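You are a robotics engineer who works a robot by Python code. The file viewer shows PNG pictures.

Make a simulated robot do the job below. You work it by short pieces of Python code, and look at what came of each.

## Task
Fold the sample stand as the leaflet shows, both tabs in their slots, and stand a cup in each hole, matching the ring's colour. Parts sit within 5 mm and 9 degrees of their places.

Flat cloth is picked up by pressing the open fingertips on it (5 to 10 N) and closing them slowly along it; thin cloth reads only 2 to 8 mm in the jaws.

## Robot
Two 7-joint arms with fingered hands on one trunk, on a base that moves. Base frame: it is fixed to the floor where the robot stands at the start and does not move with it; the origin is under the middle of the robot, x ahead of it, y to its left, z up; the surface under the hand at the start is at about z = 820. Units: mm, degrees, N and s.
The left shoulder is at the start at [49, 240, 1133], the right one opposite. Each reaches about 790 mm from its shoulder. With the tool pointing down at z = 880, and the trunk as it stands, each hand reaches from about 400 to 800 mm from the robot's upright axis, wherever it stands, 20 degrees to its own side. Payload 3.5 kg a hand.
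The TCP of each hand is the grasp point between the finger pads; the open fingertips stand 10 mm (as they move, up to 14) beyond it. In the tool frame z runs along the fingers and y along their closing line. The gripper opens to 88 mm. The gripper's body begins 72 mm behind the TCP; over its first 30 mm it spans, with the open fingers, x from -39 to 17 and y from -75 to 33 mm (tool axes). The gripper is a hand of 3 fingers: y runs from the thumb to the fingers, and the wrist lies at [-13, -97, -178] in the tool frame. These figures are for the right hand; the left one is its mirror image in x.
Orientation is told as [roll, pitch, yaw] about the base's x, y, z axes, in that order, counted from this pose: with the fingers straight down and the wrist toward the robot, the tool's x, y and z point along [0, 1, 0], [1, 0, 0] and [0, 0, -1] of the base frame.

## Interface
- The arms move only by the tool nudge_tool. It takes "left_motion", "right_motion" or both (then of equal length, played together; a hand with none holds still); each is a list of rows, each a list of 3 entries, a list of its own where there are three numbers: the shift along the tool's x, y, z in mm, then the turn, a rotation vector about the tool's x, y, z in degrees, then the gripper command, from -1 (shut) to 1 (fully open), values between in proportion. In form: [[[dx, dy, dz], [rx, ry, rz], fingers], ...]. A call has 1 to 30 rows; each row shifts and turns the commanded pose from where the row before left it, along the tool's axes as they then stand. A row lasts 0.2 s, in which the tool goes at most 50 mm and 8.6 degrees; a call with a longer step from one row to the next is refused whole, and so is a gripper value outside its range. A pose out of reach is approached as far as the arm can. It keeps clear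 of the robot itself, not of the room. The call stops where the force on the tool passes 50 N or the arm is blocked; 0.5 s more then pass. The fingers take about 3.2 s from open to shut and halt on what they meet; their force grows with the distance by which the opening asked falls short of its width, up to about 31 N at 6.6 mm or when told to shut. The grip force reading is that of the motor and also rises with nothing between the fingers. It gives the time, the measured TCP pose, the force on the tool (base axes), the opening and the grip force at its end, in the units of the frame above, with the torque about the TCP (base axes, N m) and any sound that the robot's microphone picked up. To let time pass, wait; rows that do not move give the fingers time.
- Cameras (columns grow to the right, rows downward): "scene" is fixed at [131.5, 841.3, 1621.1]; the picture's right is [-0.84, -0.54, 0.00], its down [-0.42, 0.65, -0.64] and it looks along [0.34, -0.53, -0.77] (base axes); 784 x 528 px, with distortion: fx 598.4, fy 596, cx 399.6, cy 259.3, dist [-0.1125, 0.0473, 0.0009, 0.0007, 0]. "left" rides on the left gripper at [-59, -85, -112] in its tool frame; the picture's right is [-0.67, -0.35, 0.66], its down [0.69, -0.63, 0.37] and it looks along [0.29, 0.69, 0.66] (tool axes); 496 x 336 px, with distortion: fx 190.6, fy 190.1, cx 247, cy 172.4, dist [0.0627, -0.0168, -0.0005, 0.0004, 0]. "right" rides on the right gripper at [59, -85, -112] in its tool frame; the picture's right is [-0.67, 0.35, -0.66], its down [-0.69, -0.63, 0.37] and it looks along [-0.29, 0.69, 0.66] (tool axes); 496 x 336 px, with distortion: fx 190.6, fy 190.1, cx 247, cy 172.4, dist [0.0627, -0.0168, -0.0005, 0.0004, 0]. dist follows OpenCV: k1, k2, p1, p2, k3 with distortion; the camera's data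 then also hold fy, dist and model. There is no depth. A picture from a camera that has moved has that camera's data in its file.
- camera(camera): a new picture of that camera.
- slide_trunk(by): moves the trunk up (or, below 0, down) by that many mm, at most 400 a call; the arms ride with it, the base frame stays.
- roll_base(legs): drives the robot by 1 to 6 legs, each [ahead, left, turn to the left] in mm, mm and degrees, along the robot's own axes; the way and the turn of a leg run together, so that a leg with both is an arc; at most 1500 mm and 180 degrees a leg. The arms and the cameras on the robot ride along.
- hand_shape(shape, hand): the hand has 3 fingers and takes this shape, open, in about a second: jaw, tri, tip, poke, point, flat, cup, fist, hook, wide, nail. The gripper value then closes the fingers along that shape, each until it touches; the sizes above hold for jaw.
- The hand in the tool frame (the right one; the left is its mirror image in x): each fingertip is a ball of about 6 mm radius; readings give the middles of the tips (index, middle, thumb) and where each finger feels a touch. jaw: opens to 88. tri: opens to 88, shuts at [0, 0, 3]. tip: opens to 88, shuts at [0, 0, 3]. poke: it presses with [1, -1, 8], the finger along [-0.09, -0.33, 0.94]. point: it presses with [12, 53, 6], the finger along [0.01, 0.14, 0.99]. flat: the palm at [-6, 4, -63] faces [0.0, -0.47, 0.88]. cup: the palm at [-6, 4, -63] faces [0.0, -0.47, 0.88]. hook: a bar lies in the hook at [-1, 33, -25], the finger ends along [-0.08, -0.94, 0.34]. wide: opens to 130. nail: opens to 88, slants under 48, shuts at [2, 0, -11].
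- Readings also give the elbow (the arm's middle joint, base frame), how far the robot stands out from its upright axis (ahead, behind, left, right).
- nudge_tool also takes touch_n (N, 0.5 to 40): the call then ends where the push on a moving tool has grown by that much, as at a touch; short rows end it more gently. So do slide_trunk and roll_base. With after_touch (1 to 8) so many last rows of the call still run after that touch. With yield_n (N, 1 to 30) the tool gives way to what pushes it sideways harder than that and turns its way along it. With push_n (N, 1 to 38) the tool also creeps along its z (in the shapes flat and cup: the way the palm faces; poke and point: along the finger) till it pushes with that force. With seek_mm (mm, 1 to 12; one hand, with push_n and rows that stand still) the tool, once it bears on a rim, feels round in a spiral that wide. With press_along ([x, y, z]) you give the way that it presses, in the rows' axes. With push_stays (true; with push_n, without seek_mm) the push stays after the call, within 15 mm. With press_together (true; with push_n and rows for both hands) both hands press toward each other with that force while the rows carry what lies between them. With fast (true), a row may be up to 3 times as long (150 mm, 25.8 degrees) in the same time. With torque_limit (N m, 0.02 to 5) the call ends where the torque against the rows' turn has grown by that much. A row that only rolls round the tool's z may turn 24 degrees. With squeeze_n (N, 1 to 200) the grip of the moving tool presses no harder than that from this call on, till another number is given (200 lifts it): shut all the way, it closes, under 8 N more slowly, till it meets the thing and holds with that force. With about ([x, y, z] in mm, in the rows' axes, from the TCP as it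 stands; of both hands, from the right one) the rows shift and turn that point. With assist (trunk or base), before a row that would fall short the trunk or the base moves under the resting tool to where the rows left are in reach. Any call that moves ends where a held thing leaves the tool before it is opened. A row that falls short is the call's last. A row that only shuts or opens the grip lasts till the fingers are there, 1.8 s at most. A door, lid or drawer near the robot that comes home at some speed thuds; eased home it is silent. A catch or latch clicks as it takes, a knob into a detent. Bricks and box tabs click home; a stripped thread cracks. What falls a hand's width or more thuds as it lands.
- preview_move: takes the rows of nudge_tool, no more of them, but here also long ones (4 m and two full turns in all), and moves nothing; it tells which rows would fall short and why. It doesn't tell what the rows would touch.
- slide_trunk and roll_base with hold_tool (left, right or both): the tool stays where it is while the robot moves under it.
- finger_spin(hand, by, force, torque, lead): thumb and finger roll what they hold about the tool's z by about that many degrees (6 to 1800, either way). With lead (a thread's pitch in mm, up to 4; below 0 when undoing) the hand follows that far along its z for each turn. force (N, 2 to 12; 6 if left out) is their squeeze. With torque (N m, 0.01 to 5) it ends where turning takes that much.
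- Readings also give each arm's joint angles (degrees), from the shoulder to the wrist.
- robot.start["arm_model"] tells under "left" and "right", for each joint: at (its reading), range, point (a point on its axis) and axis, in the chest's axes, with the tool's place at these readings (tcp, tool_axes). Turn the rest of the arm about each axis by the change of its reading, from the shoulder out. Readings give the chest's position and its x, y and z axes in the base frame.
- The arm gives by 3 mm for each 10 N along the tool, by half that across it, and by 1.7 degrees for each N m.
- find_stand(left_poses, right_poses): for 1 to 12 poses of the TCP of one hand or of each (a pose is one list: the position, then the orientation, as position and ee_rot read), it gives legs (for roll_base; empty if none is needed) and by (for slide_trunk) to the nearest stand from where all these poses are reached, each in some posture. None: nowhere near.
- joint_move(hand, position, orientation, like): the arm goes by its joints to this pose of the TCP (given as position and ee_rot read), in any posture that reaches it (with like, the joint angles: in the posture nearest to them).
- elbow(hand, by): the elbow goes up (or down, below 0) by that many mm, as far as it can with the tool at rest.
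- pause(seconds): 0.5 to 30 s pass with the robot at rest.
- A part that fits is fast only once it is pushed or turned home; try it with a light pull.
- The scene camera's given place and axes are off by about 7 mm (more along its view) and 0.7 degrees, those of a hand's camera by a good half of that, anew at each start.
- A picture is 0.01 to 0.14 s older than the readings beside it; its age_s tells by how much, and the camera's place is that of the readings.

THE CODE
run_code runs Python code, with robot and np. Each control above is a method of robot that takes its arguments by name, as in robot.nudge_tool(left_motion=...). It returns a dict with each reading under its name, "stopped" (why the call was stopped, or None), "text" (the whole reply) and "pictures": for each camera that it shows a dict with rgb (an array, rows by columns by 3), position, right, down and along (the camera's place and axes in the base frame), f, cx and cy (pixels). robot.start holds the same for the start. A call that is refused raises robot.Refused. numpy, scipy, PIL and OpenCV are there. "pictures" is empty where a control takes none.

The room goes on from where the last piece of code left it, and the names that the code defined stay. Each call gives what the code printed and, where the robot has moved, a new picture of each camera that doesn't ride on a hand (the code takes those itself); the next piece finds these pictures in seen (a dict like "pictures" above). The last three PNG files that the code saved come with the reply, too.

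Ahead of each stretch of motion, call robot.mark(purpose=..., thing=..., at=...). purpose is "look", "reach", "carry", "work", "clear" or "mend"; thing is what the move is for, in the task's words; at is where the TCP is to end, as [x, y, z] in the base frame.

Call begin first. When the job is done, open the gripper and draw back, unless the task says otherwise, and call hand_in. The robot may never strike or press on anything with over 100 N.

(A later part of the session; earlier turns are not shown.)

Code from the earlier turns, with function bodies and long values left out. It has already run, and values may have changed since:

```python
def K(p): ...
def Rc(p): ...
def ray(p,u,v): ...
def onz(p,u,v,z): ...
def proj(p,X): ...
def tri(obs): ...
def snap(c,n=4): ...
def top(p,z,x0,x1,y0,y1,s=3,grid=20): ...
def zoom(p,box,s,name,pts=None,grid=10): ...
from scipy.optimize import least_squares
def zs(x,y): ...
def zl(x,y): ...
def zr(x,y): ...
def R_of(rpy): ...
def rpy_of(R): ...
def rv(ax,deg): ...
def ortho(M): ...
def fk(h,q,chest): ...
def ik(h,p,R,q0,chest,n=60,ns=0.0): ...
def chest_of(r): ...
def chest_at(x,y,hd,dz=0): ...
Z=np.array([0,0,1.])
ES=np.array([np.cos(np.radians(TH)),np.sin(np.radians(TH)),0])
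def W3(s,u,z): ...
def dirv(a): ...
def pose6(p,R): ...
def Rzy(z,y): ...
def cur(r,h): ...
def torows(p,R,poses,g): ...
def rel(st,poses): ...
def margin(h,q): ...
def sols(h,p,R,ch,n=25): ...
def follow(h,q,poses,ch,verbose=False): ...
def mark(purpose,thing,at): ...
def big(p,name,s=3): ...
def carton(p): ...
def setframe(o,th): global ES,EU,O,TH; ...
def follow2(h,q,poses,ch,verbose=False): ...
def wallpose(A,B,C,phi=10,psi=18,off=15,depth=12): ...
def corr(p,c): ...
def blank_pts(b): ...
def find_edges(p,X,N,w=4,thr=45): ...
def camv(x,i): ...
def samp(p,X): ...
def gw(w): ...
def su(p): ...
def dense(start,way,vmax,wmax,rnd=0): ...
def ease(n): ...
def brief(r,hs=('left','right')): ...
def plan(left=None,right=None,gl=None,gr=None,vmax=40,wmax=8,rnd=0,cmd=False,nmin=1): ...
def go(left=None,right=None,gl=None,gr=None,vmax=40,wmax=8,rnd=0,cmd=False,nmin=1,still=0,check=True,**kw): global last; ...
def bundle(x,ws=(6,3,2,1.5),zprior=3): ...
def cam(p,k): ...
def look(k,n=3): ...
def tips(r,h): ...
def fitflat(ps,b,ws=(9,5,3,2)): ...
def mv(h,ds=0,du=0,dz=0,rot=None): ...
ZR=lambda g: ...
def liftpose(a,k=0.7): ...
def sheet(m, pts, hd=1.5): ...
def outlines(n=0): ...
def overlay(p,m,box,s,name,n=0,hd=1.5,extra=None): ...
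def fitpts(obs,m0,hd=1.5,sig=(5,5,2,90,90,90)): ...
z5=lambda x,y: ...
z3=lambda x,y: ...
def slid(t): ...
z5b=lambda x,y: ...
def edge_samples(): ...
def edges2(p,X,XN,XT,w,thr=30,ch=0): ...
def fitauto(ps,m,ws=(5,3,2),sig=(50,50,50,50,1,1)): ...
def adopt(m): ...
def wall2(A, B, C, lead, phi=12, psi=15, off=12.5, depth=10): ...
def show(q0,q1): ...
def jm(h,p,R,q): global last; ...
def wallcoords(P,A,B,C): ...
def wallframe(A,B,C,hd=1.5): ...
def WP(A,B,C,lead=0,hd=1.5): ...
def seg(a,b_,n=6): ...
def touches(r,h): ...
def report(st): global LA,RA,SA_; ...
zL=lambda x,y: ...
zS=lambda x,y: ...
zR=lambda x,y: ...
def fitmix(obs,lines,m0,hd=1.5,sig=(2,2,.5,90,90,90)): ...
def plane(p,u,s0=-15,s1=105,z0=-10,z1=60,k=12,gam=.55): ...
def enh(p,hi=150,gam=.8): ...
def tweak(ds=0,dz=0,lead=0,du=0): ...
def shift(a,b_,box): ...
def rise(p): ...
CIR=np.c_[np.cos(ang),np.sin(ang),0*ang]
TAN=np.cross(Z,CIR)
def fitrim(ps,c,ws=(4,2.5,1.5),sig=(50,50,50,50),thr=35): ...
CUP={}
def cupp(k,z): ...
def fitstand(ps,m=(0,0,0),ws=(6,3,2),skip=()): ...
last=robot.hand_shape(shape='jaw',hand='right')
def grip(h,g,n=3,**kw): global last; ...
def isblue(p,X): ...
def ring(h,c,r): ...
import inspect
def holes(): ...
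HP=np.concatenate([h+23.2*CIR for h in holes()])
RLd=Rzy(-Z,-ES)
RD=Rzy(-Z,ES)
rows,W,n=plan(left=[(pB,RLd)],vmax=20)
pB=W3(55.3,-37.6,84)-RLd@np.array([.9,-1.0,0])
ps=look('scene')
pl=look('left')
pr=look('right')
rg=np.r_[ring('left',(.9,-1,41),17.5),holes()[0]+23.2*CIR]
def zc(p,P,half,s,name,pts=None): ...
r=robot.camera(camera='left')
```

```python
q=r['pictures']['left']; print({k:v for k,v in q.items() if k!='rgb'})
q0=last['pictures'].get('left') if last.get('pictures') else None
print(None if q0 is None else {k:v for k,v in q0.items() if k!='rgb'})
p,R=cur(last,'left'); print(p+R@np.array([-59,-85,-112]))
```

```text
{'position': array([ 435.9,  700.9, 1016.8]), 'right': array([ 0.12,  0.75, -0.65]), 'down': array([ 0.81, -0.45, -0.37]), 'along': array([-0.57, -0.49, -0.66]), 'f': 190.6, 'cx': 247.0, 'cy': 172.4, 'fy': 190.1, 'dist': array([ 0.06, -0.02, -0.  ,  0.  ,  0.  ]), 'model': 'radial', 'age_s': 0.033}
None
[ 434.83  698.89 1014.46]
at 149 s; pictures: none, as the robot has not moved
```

```python
def campose(q): 
    A=np.c_[q['right'],q['down'],q['along']]; U,_,Vt=np.linalg.svd(A); return np.array(q['position'],float),U@Vt
MNT={}
for h in ('left','right'):
    q=robot.start['pictures'][h]; c,A=campose(q); p,R=cur(robot.start,h); MNT[h]=(R.T@(c-p),R.T@A)
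print(MNT['left'][0],MNT['right'][0])
from scipy.spatial.transform import Rotation as Rot_
def now(h):
    c,A=campose(robot.camera(camera=h)['pictures'][h]); R=A@MNT[h][1].T; return c-R@MNT[h][0],R
R0_=R_of([0,0,0])
def refresh():
    for h in ('left','right'):
        p,R=now(h); last[h+'_position']=[float(v) for v in p.round(2)]; last[h+'_ee_rot']=[float(v) for v in Rot_.from_matrix(R@R0_.T).as_euler('xyz',degrees=True).round(2)]
        assert np.allclose(cur(last,h)[1],R,atol=2e-3)
        print(h,'now',su(p).round(1),last[h+'_ee_rot'])
refresh()
# fit the cup's bottom by its blue edge
def fitbot(pics,c,ch,ws=(5,3,2),sig=(20,20,2,.7),thr=18):
    c=np.array(c,float); c0=c.copy()
    for w in ws:
        E=[]
        for p in pics:
            X=c[:3]+c[3]*CIR; d=p['position']-X; d/=np.linalg.norm(d,axis=1)[:,None]
            vis=np.sum(d*(CIR-0.135*Z),1)>0.08
            e,n,ok=edges2(p,X,X+.3*CIR,X+.3*TAN,w,thr,ch); E.append((e,n,ok&vis))
        f=lambda v:np.concatenate([np.sum((proj(p,v[:3]+v[3]*CIR)-e)*n,1)[ok] for p,(e,n,ok) in zip(pics,E)]+[(v-c0)/sig])
        s=least_squares(f,c,loss='soft_l1',f_scale=.4); c=s.x
    print('bottom',su(c[:3]).round(1),c[3].round(1),np.median(np.abs(s.fun)).round(2),[int(e[2].sum()) for e in E]); return c
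p,R=cur(last,'left')
cb=fitbot([ps,pl,pr],np.r_[p+R@np.array([.9,-1,41]),17.5],lambda a:a[...,2]-a[...,0])
print('in tool',R.T@(cb[:3]-p))
m=fitstand([ps,pl,pr],(0,0,0)); m=fitstand([pl],(0,0,0))
rg=np.r_[cb[:3]+cb[3]*CIR,holes()[0]+23.2*CIR]
zc(ps,rg,60,8,'a.png',rg); zc(pl,rg,80,6,'b.png',rg); zc(pr,rg,60,8,'c.png',rg)
```

```text
[ -59.65  -84.6  -113.5 ] [  59.9  -84.1 -113. ]
left now [ 54.  -36.8  83.2] [-0.3, -0.17, -161.86]
right now [  49.6 -134.4  167.2] [89.58, 0.09, 18.43]
bottom [ 55.8 -39.   43.3] 16.1 0.31 [11, 12, 14]
in tool [ 2.33 -1.97 39.94]
stand [-0.45 -0.3  -0.06] 0.29 [111, 101, 70]
stand [-0.41  0.02  0.02] 0.28 [100]
at 149 s; pictures: a.png, b.png, c.png
```

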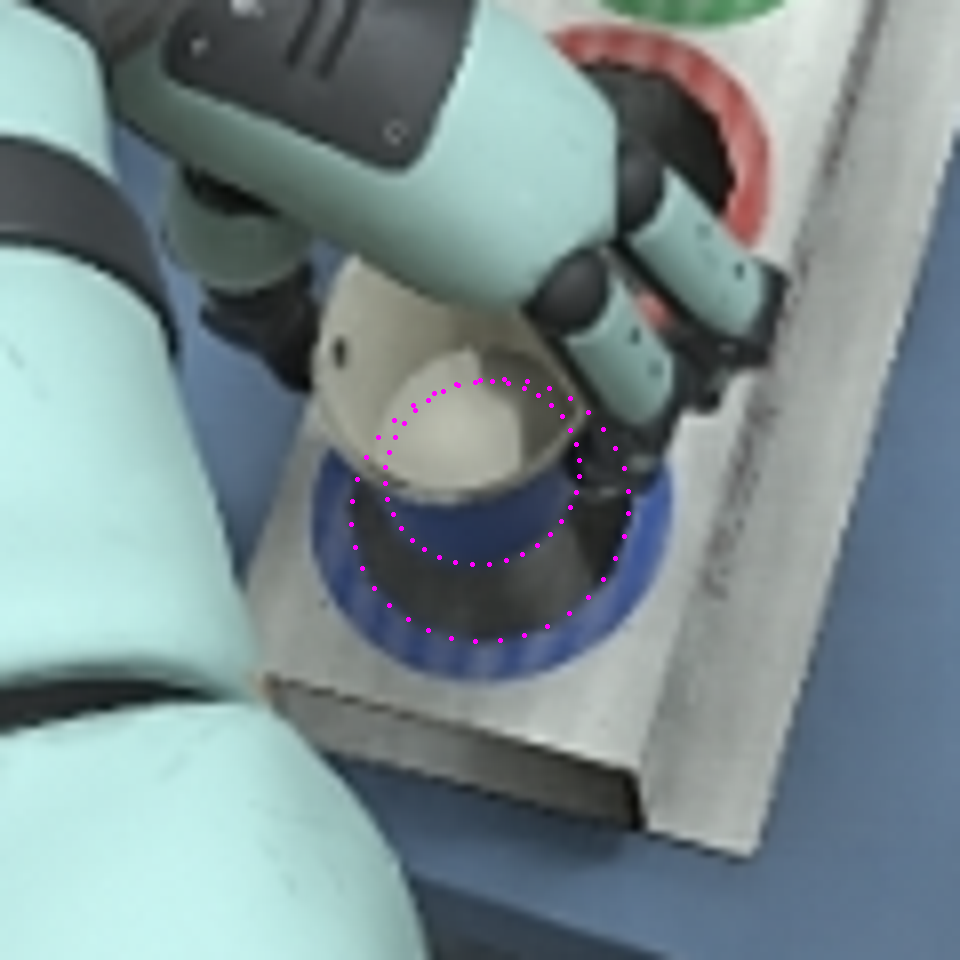

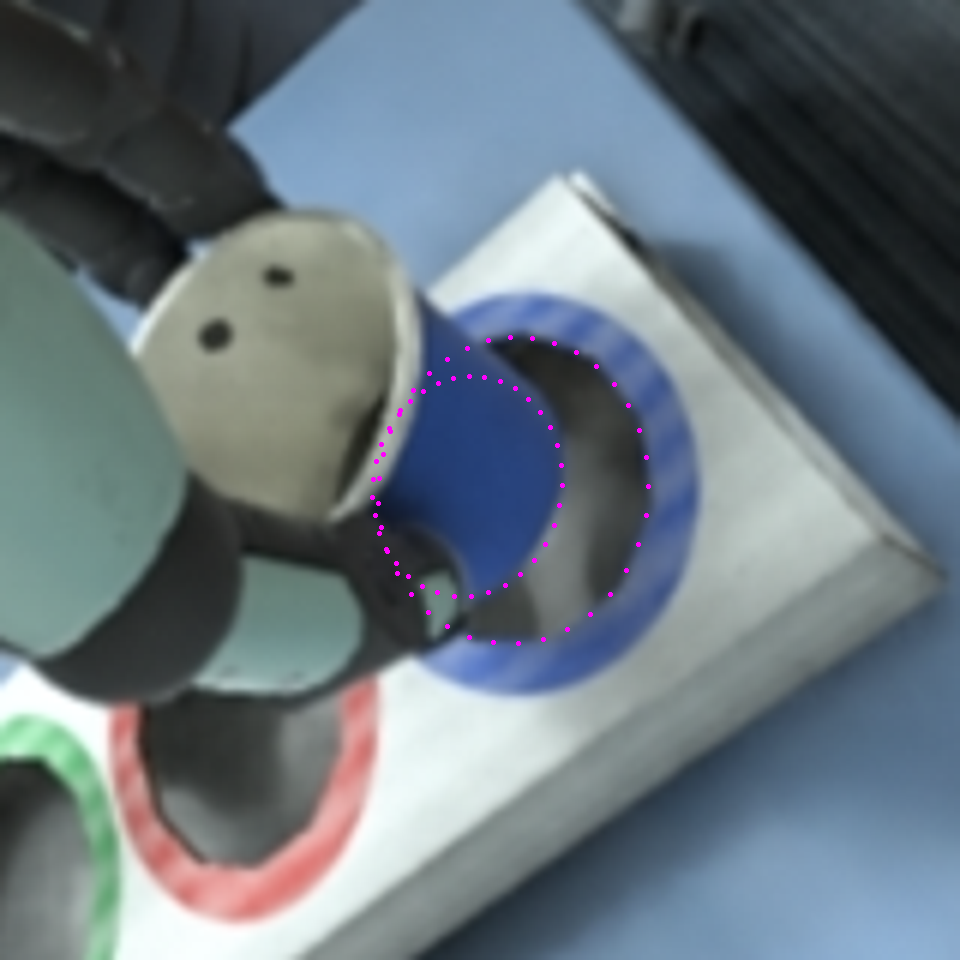

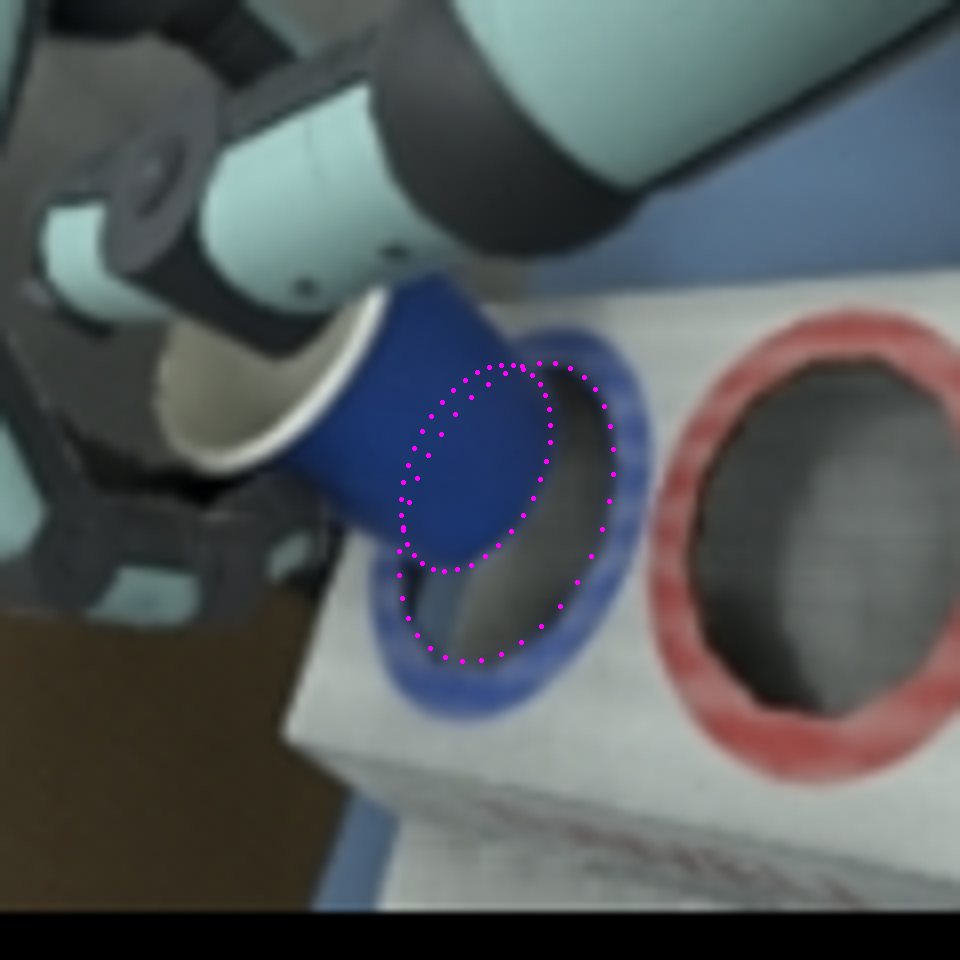

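```python
pB2=W3(52.7,-35.8,45.3)
mark('carry','blue cup',pB2)
go(left=[(W3(52.7,-35.8,72),RLd),(pB2,RLd)],vmax=9,rnd=3,still=2)
refresh()
ps=look('scene'); pl=look('left'); pr=look('right')
m=fitstand([ps,pl,pr],(0,0,0),skip=(0,))
rg=np.r_[holes()[0]+16*Z+26.5*CIR,holes()[0]+23.2*CIR]
zc(ps,rg,60,8,'a.png',rg); zc(pl,rg,80,6,'b.png',rg); zc(pr,rg,60,8,'c.png',rg)
```

```text
left suz [ 53.1 -37.2  43.9] rot [0.4, 0.1, -161.3] Fsuz [0.3 0.1 0.2] T [0.01, 0.02, 0.01] w 35.9 gf 0.5 q [  74.   56.  -70.   89. -113.  128.   10.] tips [[-5.6, 22.4, 4.4], [10.4, 22.3, 3.7], [0.4, -28.2, 3.3]]
right suz [  49.5 -135.4  167.5] rot [89.5, 0.1, 18.5] Fsuz [0.  0.  0.6] T [0.01, 0.02, -0.01] w 67.5 gf 0.1 q [ 32.  13. -37. 112.  43. -34.  92.] tips [[6.1, 39.1, 3.0], [-9.2, 38.9, 2.7], [0.1, -38.9, 2.9]]
t 150.8 carton gap 127 stopped None
  > left_mean force: [-0.06, 0.51, -0.1]
  > left_touch: [[-3.5, 19.3, 2.5], [8.7, 17.9, 3.5], [0.2, -23.0, -0.9]]
  > right_mean force: [-0.05, 0.29, 0.16]
  > left joints allow a turn about the tool's z of: [40.0, -140.0]
  > stops so far: 1
left now [ 52.9 -36.9  44.3] [0.34, -0.08, -161.46]
right now [  49.6 -134.4  167.2] [89.58, 0.09, 18.43]
stand [-0.75 -0.5  -0.02] 0.28 [100, 76, 52]
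at 151 s; pictures: scene, a.png, b.png, c.png
```

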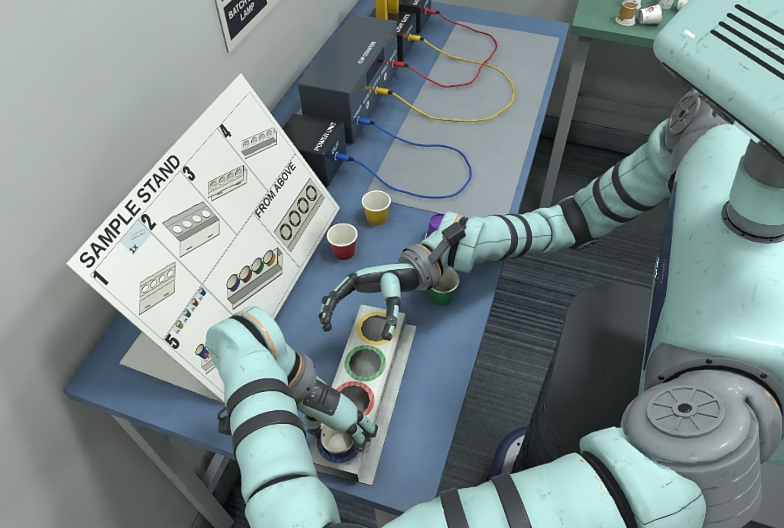

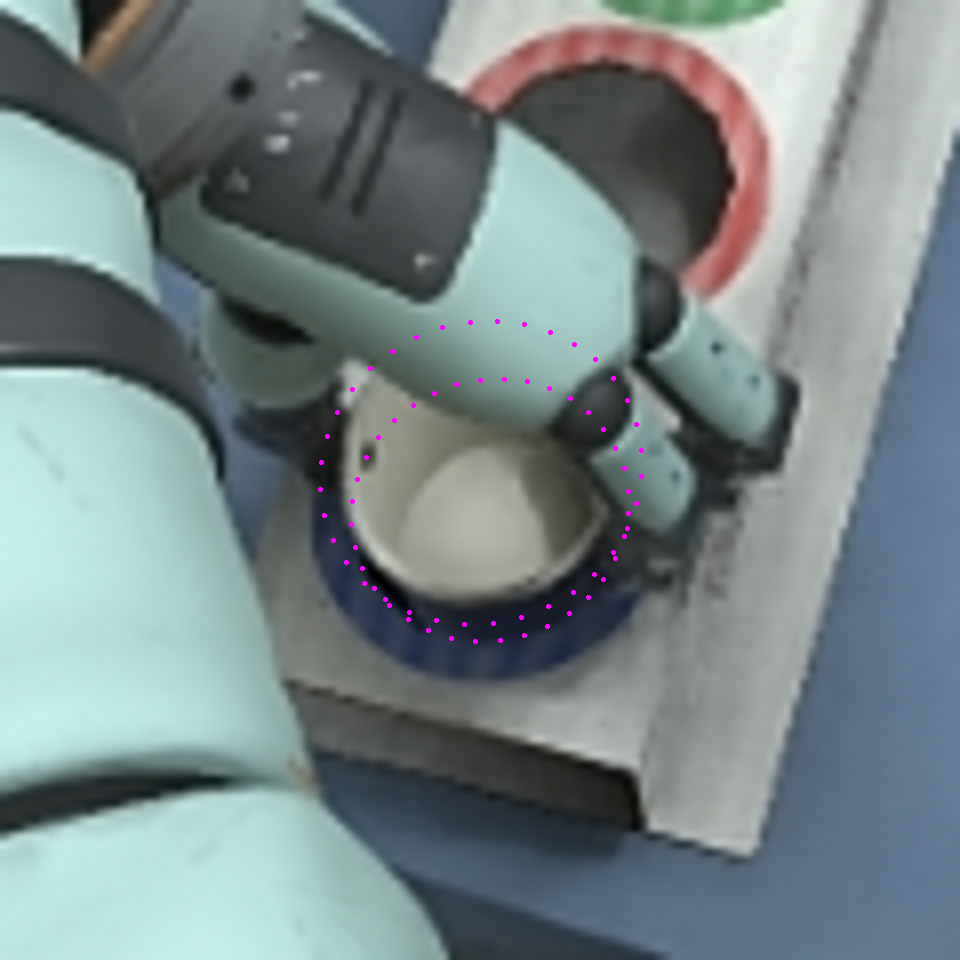

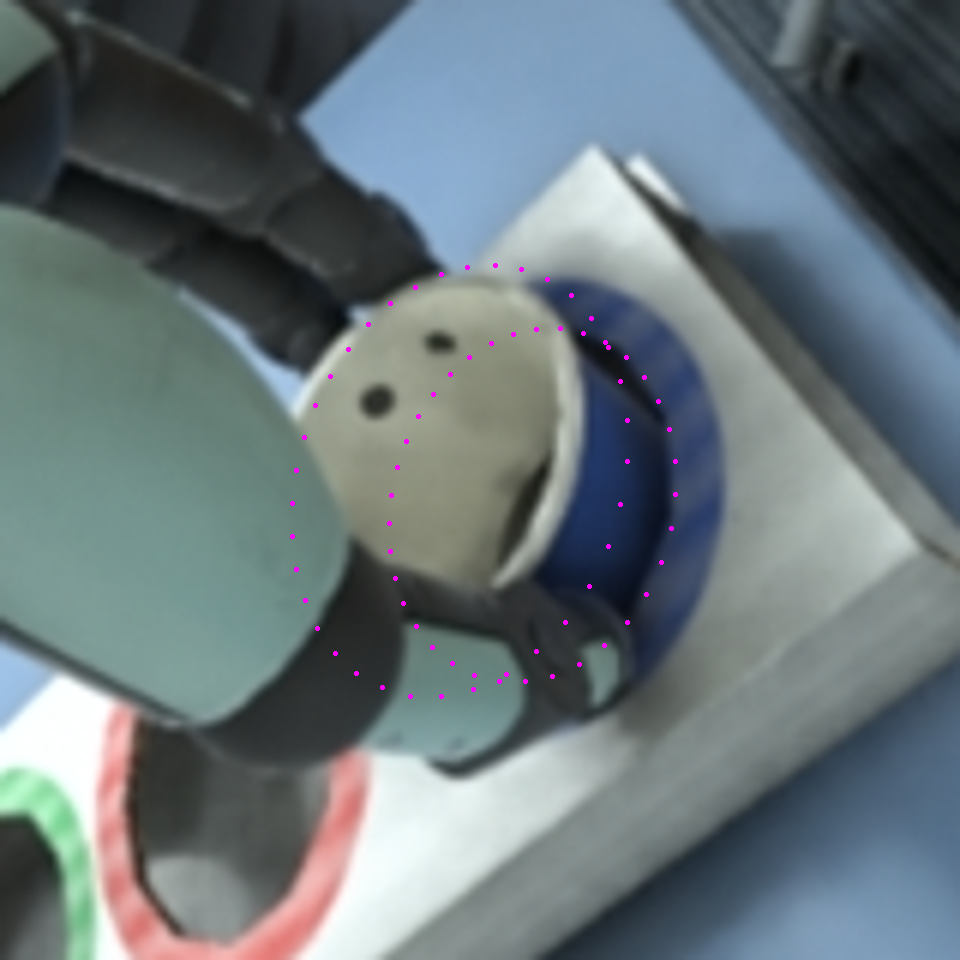

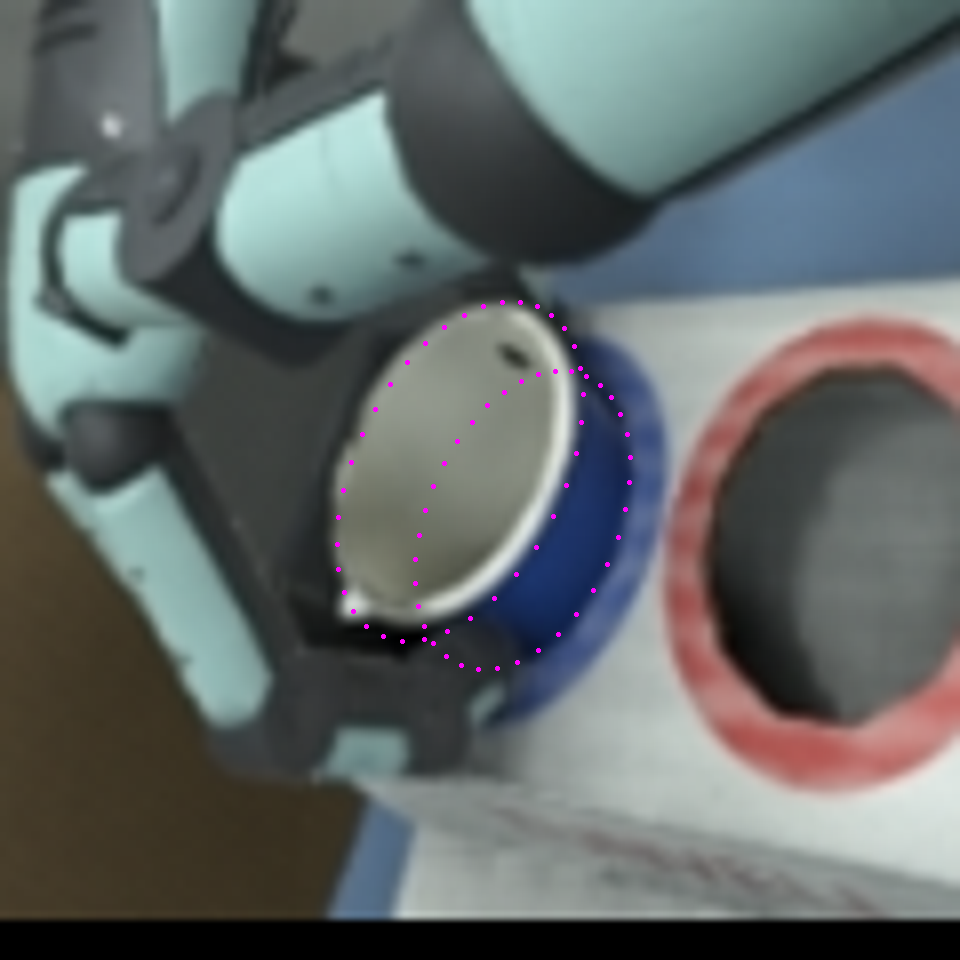

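```python
pP=W3(55,35,125)
mark('clear','blue cup',pP)
grip('left',gw(60),n=1)
p,R=cur(last,'left')
go(left=[(p+55*Z,RLd),(pP,RLd)],vmax=25,rnd=20)
refresh()
ps=look('scene'); pl=look('left'); pr=look('right')
m=fitstand([ps,pl,pr],(0,0,0),skip=(0,))
c=fitrim([ps,pl,pr],np.r_[holes()[0]+16*Z,25]); print(su(c[:3]))
rg=np.r_[c[:3]+c[3]*CIR]
zc(ps,rg,60,8,'a.png',rg); zc(pl,rg,80,6,'b.png',rg); zc(pr,rg,60,8,'c.png',rg)
print(CUP)
```

```text
left suz [ 53.1 -37.2  44.1] rot [0.4, 0.1, -161.3] Fsuz [ 0.2  0.6 -0.3] T [0.0, 0.02, 0.01] w 57.8 gf 0.1 q [  74.   56.  -70.   89. -113.  128.   10.] tips [[-4.7, 35.7, 3.6], [10.2, 36.3, 4.0], [0.0, -35.5, 2.3]]
t 152.1 carton gap 127 stopped None
  > left_mean force: [0.06, -0.33, -0.26]
  > right_mean force: [0.05, 0.11, -0.02]
  > left joints allow a turn about the tool's z of: [40.0, -140.0]
  > stops so far: 1
left suz [ 54.4  34.6 126.3] rot [0.1, -0.2, -161.8] Fsuz [-0.3  0.4 -0.4] T [0.01, 0.02, -0.05] w 57.3 gf 0.1 q [  82.   70.  -72.   93. -113.  139.   -3.] tips [[-4.7, 35.7, 3.6], [10.2, 36.3, 4.0], [-0.8, -36.7, 1.6]]
right suz [  49.6 -135.3  167.4] rot [89.5, 0.2, 18.5] Fsuz [-0.4 -0.3  0.2] T [-0.02, 0.01, -0.01] w 67.5 gf 0.0 q [ 32.  14. -38. 112.  43. -34.  92.] tips [[6.1, 39.1, 3.0], [-9.2, 38.9, 2.7], [0.1, -38.9, 2.9]]
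t 154.1 carton gap 83 stopped None
  > left joints allow a turn about the tool's z of: [220.0, -140.0]
  > stops so far: 1
left now [ 55.1  34.8 124.9] [-0.02, -0.25, -161.91]
right now [  49.7 -134.3  167.1] [89.56, 0.1, 18.42]
stand [-0.37 -0.48 -0.04] 0.28 [107, 81, 55]
[374.73 619.12 869.49  26.46] 0.25 [23, 18, 33]
[ 55.34 -36.46  49.49]
{'green': array([389.53, 316.66, 866.79,  26.25]), 'red': array([581.5 , 323.  , 866.81,  26.5 ]), 'yellow': array([577.84, 225.43, 867.38,  26.67]), 'blue': array([527.7, 364.3, 822.1,  26.6]), 'purple': array([455.74, 208.98, 822.16,  26.5 ])}
at 154 s; pictures: scene, a.png, b.png, c.png
```

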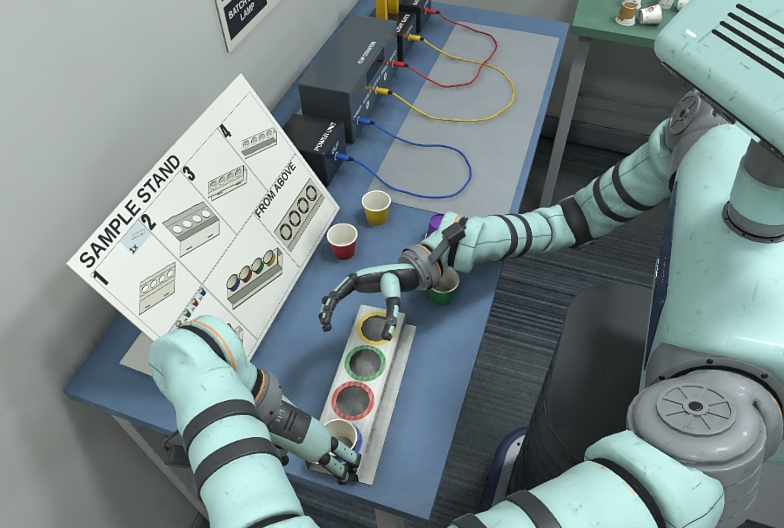

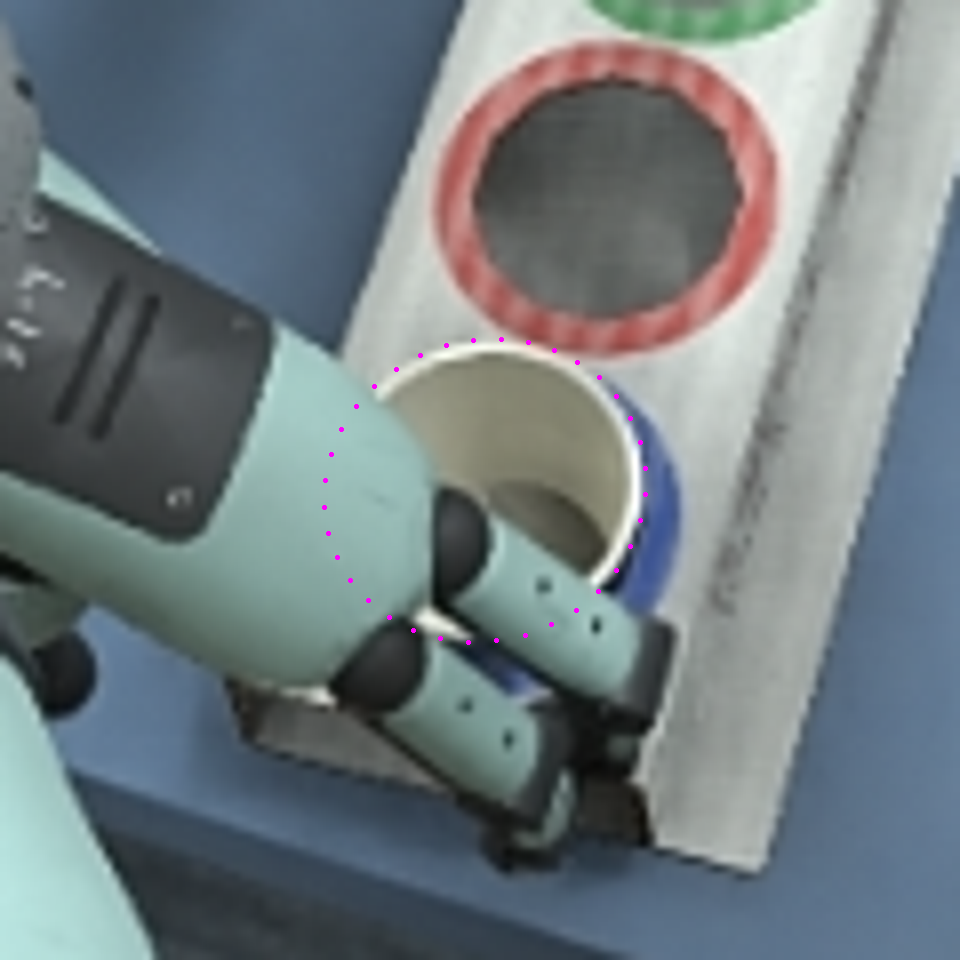

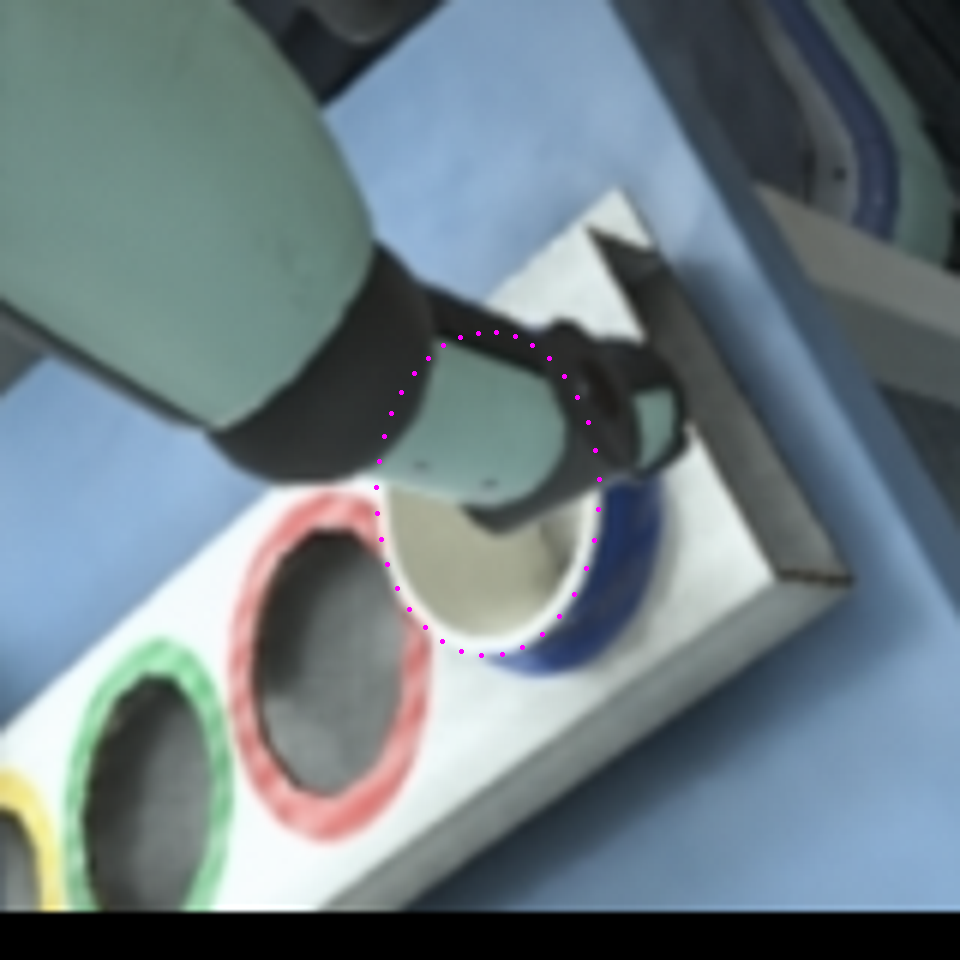

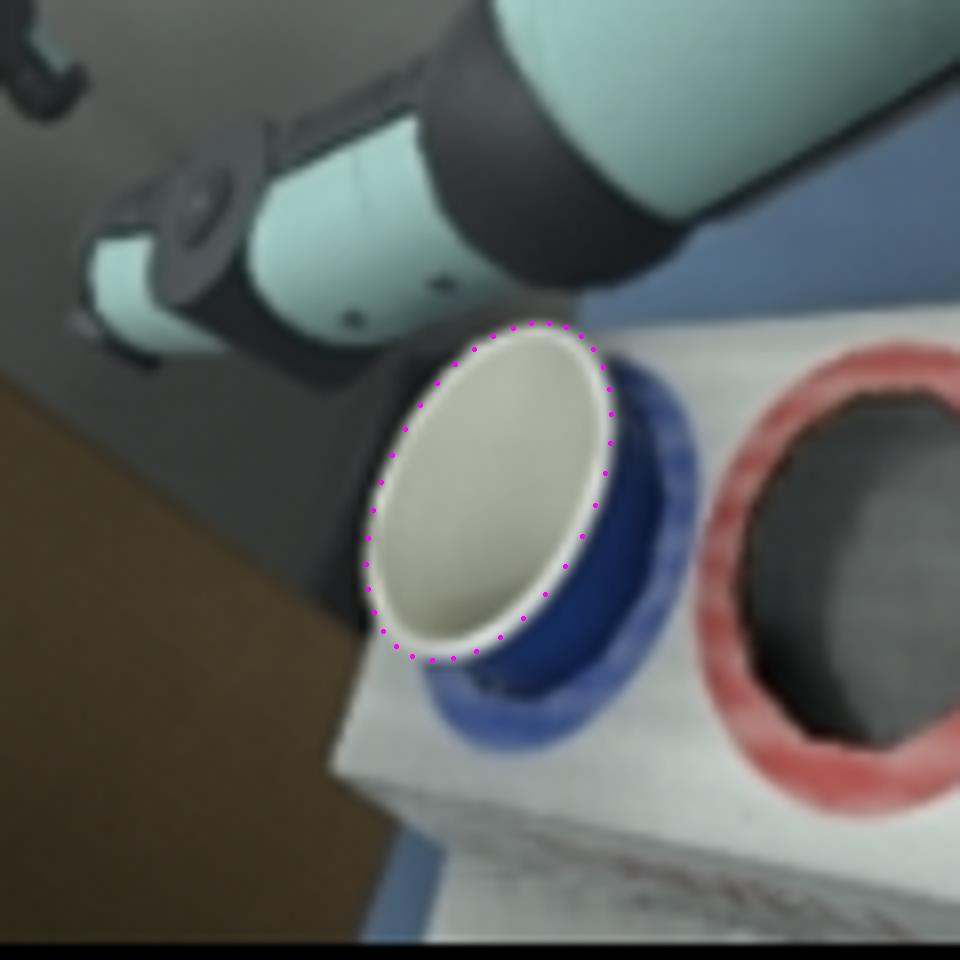

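```python
CUP['red']=fitrim([ps],CUP['red'],sig=(50,50,.01,.01)); CUP['yellow']=fitrim([ps],CUP['yellow'],sig=(50,50,.01,.01))
def OZ(p,uv,z): return onz(p,*uv,z) if len(inspect.signature(onz).parameters)==4 else onz(p,uv,z)
e1,e2=OZ(ps,(427,521),820),OZ(ps,(569,23),820); print(e1,e2)
print([l for l in last['text'].split('\n') if l.startswith('chest')], last['right_elbow'])
am=robot.start['arm_model']['right']; print({k:(v if k!='joints' else None) for k,v in am.items()} if isinstance(am,dict) else am)
print([k for k in last])
```

```text
[581.75 322.82 866.81  26.5 ] 0.1 [36]
[577.78 225.28 867.38  26.67] 0.11 [36]
[224.92 636.92 820.  ] [ 547.29 -643.59  820.  ]
['chest position: [15.8, 313.8, 1136.5]', 'chest axes: [[0.9663, 0.2044, -0.1566], [-0.2071, 0.9783, -0.001], [0.153, 0.0334, 0.9877]]'] [254.6, 81.5, 865.2]
{'at': [126.01, 39.14, -74.48, 127.95, -132.35, 114.75, -101.56], 'range': [[-66.0, 170.0], [-23.0, 147.0], [-147.0, 147.0], [2.0, 144.0], [-164.0, 164.0], [-164.0, 164.0], [-172.0, 172.0]], 'point': [[37.5, -174.8, 0.6], [53.6, -232.9, 30.8], [121.3, -250.7, 88.0], [283.0, -263.8, 225.6], [269.9, -169.1, 217.6], [200.9, 4.6, 164.4], [240.4, 4.7, 126.2]], 'axis': [[-0.0004, -0.9558, 0.294], [0.5896, -0.2377, -0.7719], [0.749, -0.1968, 0.6327], [-0.649, -0.0255, 0.7604], [-0.3554, 0.8939, -0.2733], [-0.2297, 0.1755, -0.9573], [0.7194, 0.0022, -0.6946]], 'slides': [False, False, False, False, False, False, False], 'tcp': [324.4, 17.8, 4.0], 'tool_axes': [[-0.0009, 1.0, 0.0022], [0.9877, 0.0006, 0.1565], [0.1565, 0.0024, -0.9877]]}
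['stopped', 'text', 't', 'left_position', 'left_ee_rot', 'left_force', 'left_ft_torque', 'left_width', 'left_gripper_force', 'left_shape', 'left_fingertips', 'left_joint angles', 'left_elbow', 'right_position', 'right_ee_rot', 'right_force', 'right_ft_torque', 'right_width', 'right_gripper_force', 'right_shape', 'right_fingertips', 'right_joint angles', 'right_elbow', "left joints allow a turn about the tool's z of", 'trunk travel left (down, up)', 'robot x, y, heading', 'stands out', 'chest position', 'chest axes', 'stops so far', 'pictures']
at 154 s; pictures: none, as the robot has not moved
```

```python
GRc=np.array([-.9,0,3])
pG=cupp('red',38.8)-RD@GRc
mark('reach','red cup',pG)
p,R=cur(last,'right')
Rm=Rot_.from_rotvec(.65*Rot_.from_matrix(RD@R.T).as_rotvec()).as_matrix()@R
go(right=[(W3(95,-270,165),Rm),(pG+65*Z,RD),(pG+32*Z,RD)],vmax=35,wmax=7.5,rnd=20,still=1)
refresh(); print(last['right_elbow'])
ps=look('scene'); pr=look('right')
c1=fitrim([pr],CUP['red'],sig=(50,50,.01,.01)); c2=fitrim([ps],CUP['red'],sig=(50,50,.01,.01))
p,R=cur(last,'right'); print(R.T@(c1[:3]-p),R.T@(c2[:3]-p))
rg=c1[:3]+c1[3]*CIR
zc(ps,rg,60,8,'a.png',rg); big(pr,'c.png')
```

```text
left suz [ 54.6  34.4 126.8] rot [0.1, -0.2, -161.8] Fsuz [-0.2  0.5  0.1] T [0.0, -0.01, 0.0] w 57.3 gf 0.1 q [  82.   70.  -72.   93. -113.  139.   -3.] tips [[-4.7, 35.7, 3.6], [10.2, 36.3, 4.0], [-0.8, -36.7, 1.6]]
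right suz [ 157.8 -383.3   73.7] rot [0.0, 0.3, 18.3] Fsuz [-0.2  0.4 -0.2] T [0.0, 0.0, -0.01] w 67.5 gf 0.1 q [ 65.  43. -51. 101.  68. -95.  86.] tips [[6.1, 39.1, 3.0], [-9.2, 38.9, 2.7], [0.1, -38.9, 2.9]]
t 157.4 carton gap 82 stopped None
  > right joints allow a turn about the tool's z of: [60.0, -130.0]
  > stops so far: 1
left now [ 56.   34.6 126.3] [-0.05, -0.28, -161.91]
right now [ 157.  -383.7   73.6] [0.12, 0.17, 18.26]
[390.3, 12.1, 1034.7]
[581.66 322.74 866.81  26.5 ] 0.1 [26]
[581.77 323.08 866.81  26.5 ] 0.1 [36]
[ 0.6   1.16 26.81] [ 0.89  1.37 26.81]
at 157 s; pictures: scene, a.png, c.png
```

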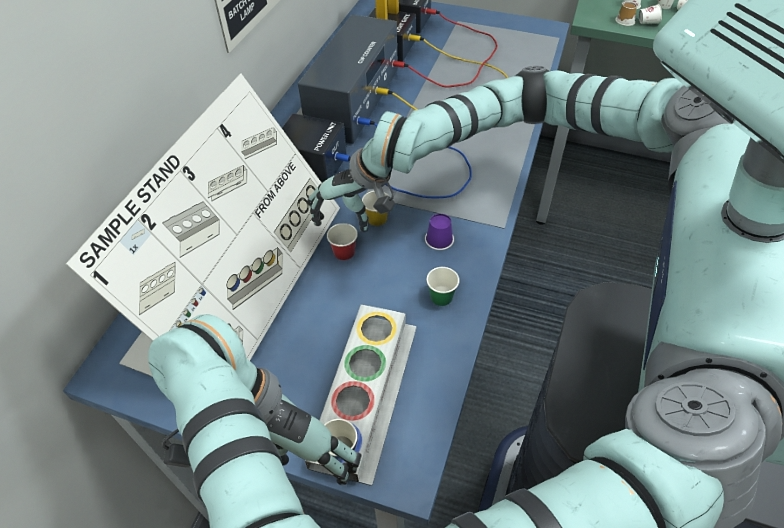

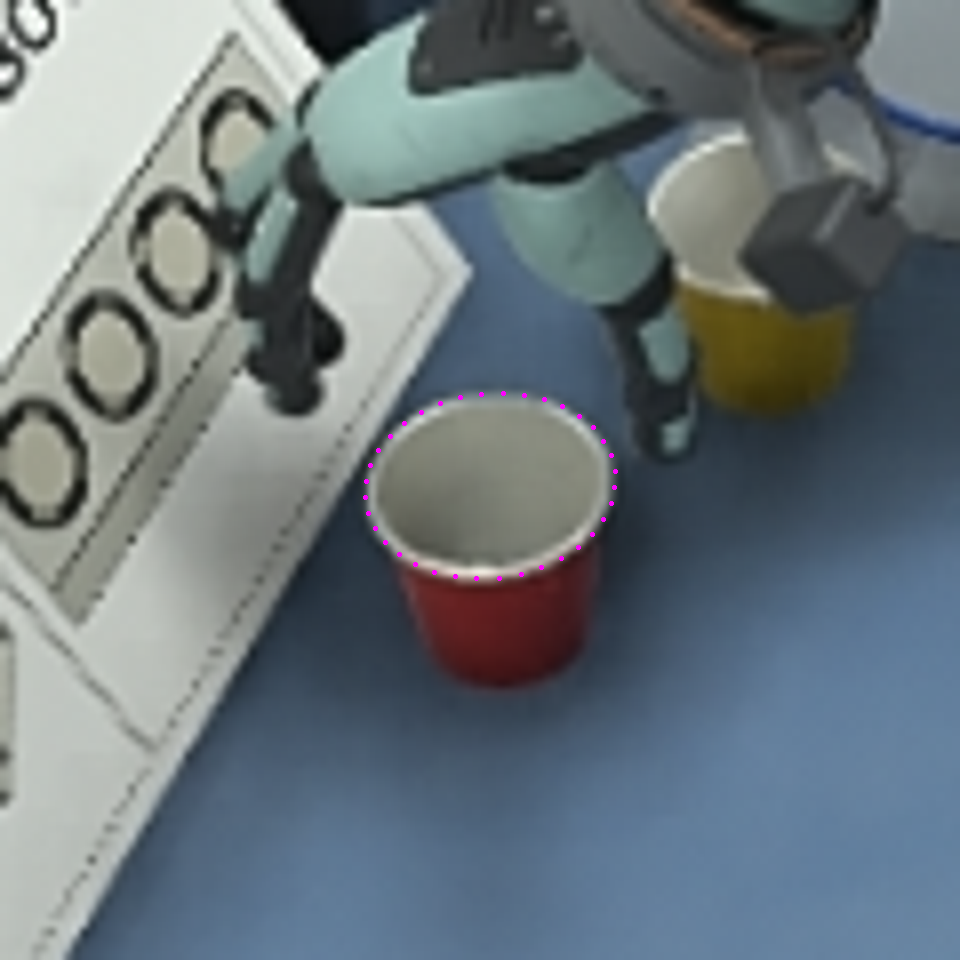

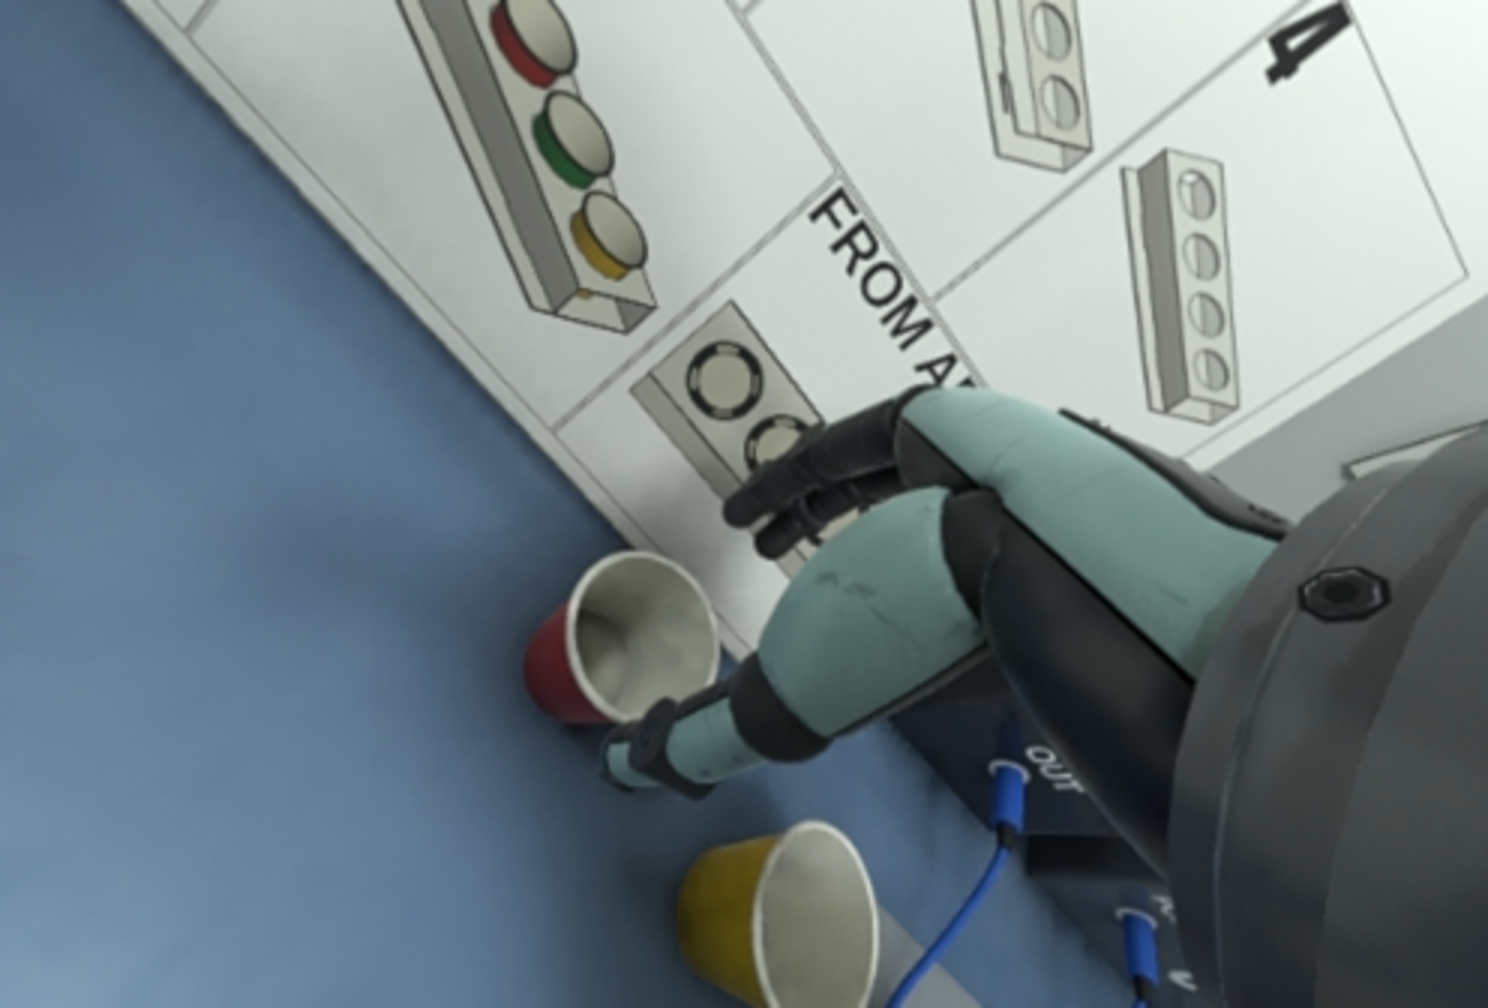

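```python
last['right_position']=list(W3(157.6,-383.4,73.7)); last['right_ee_rot']=[0.0,0.3,18.3]
CUP['red'][:2]=(c1[:2]+c2[:2])/2
pG=cupp('red',39.0)-RD@GRc
mark('reach','red cup',pG)
go(right=[(pG,RD)],vmax=14)
pr=look('right')
c1=fitrim([pr],CUP['red'],sig=(50,50,.01,.01)); p,R=cur(last,'right'); d=R.T@(c1[:3]-p); print(d)
if np.hypot(d[0]+.9,d[1])<2.5 and not last['stopped']:
    grip('right',gw(38),n=2,squeeze_n=3)
ps=look('scene'); pr=look('right')
rg=c1[:3]+c1[3]*CIR
zc(ps,rg,60,8,'a.png',rg); zc(pr,rg,80,6,'c.png',rg)
```

```text
left suz [ 54.7  34.3 126.8] rot [0.1, -0.2, -161.8] Fsuz [-0.1  0.  -0.5] T [0.0, -0.03, -0.01] w 57.3 gf 0.0 q [  82.   70.  -72.   93. -113.  139.   -3.] tips [[-4.7, 35.7, 3.6], [10.2, 36.3, 4.0], [-0.8, -36.7, 1.6]]
right suz [ 159.5 -380.9   42.1] rot [0.2, -0.1, 18.7] Fsuz [-0.3 -0.4  0.1] T [0.04, 0.0, -0.02] w 67.5 gf 0.0 q [ 62.  42. -52.  99.  63. -90.  84.] tips [[6.1, 39.1, 3.0], [-9.2, 38.9, 2.7], [0.1, -38.9, 2.9]]
t 158.6 carton gap 85 stopped None
  > right joints allow a turn about the tool's z of: [60.0, -130.0]
  > stops so far: 1
[581.24 320.94 866.81  26.5 ] 0.1 [19]
[-3.68 -2.36 -4.73]
at 159 s; pictures: scene, a.png, c.png
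```

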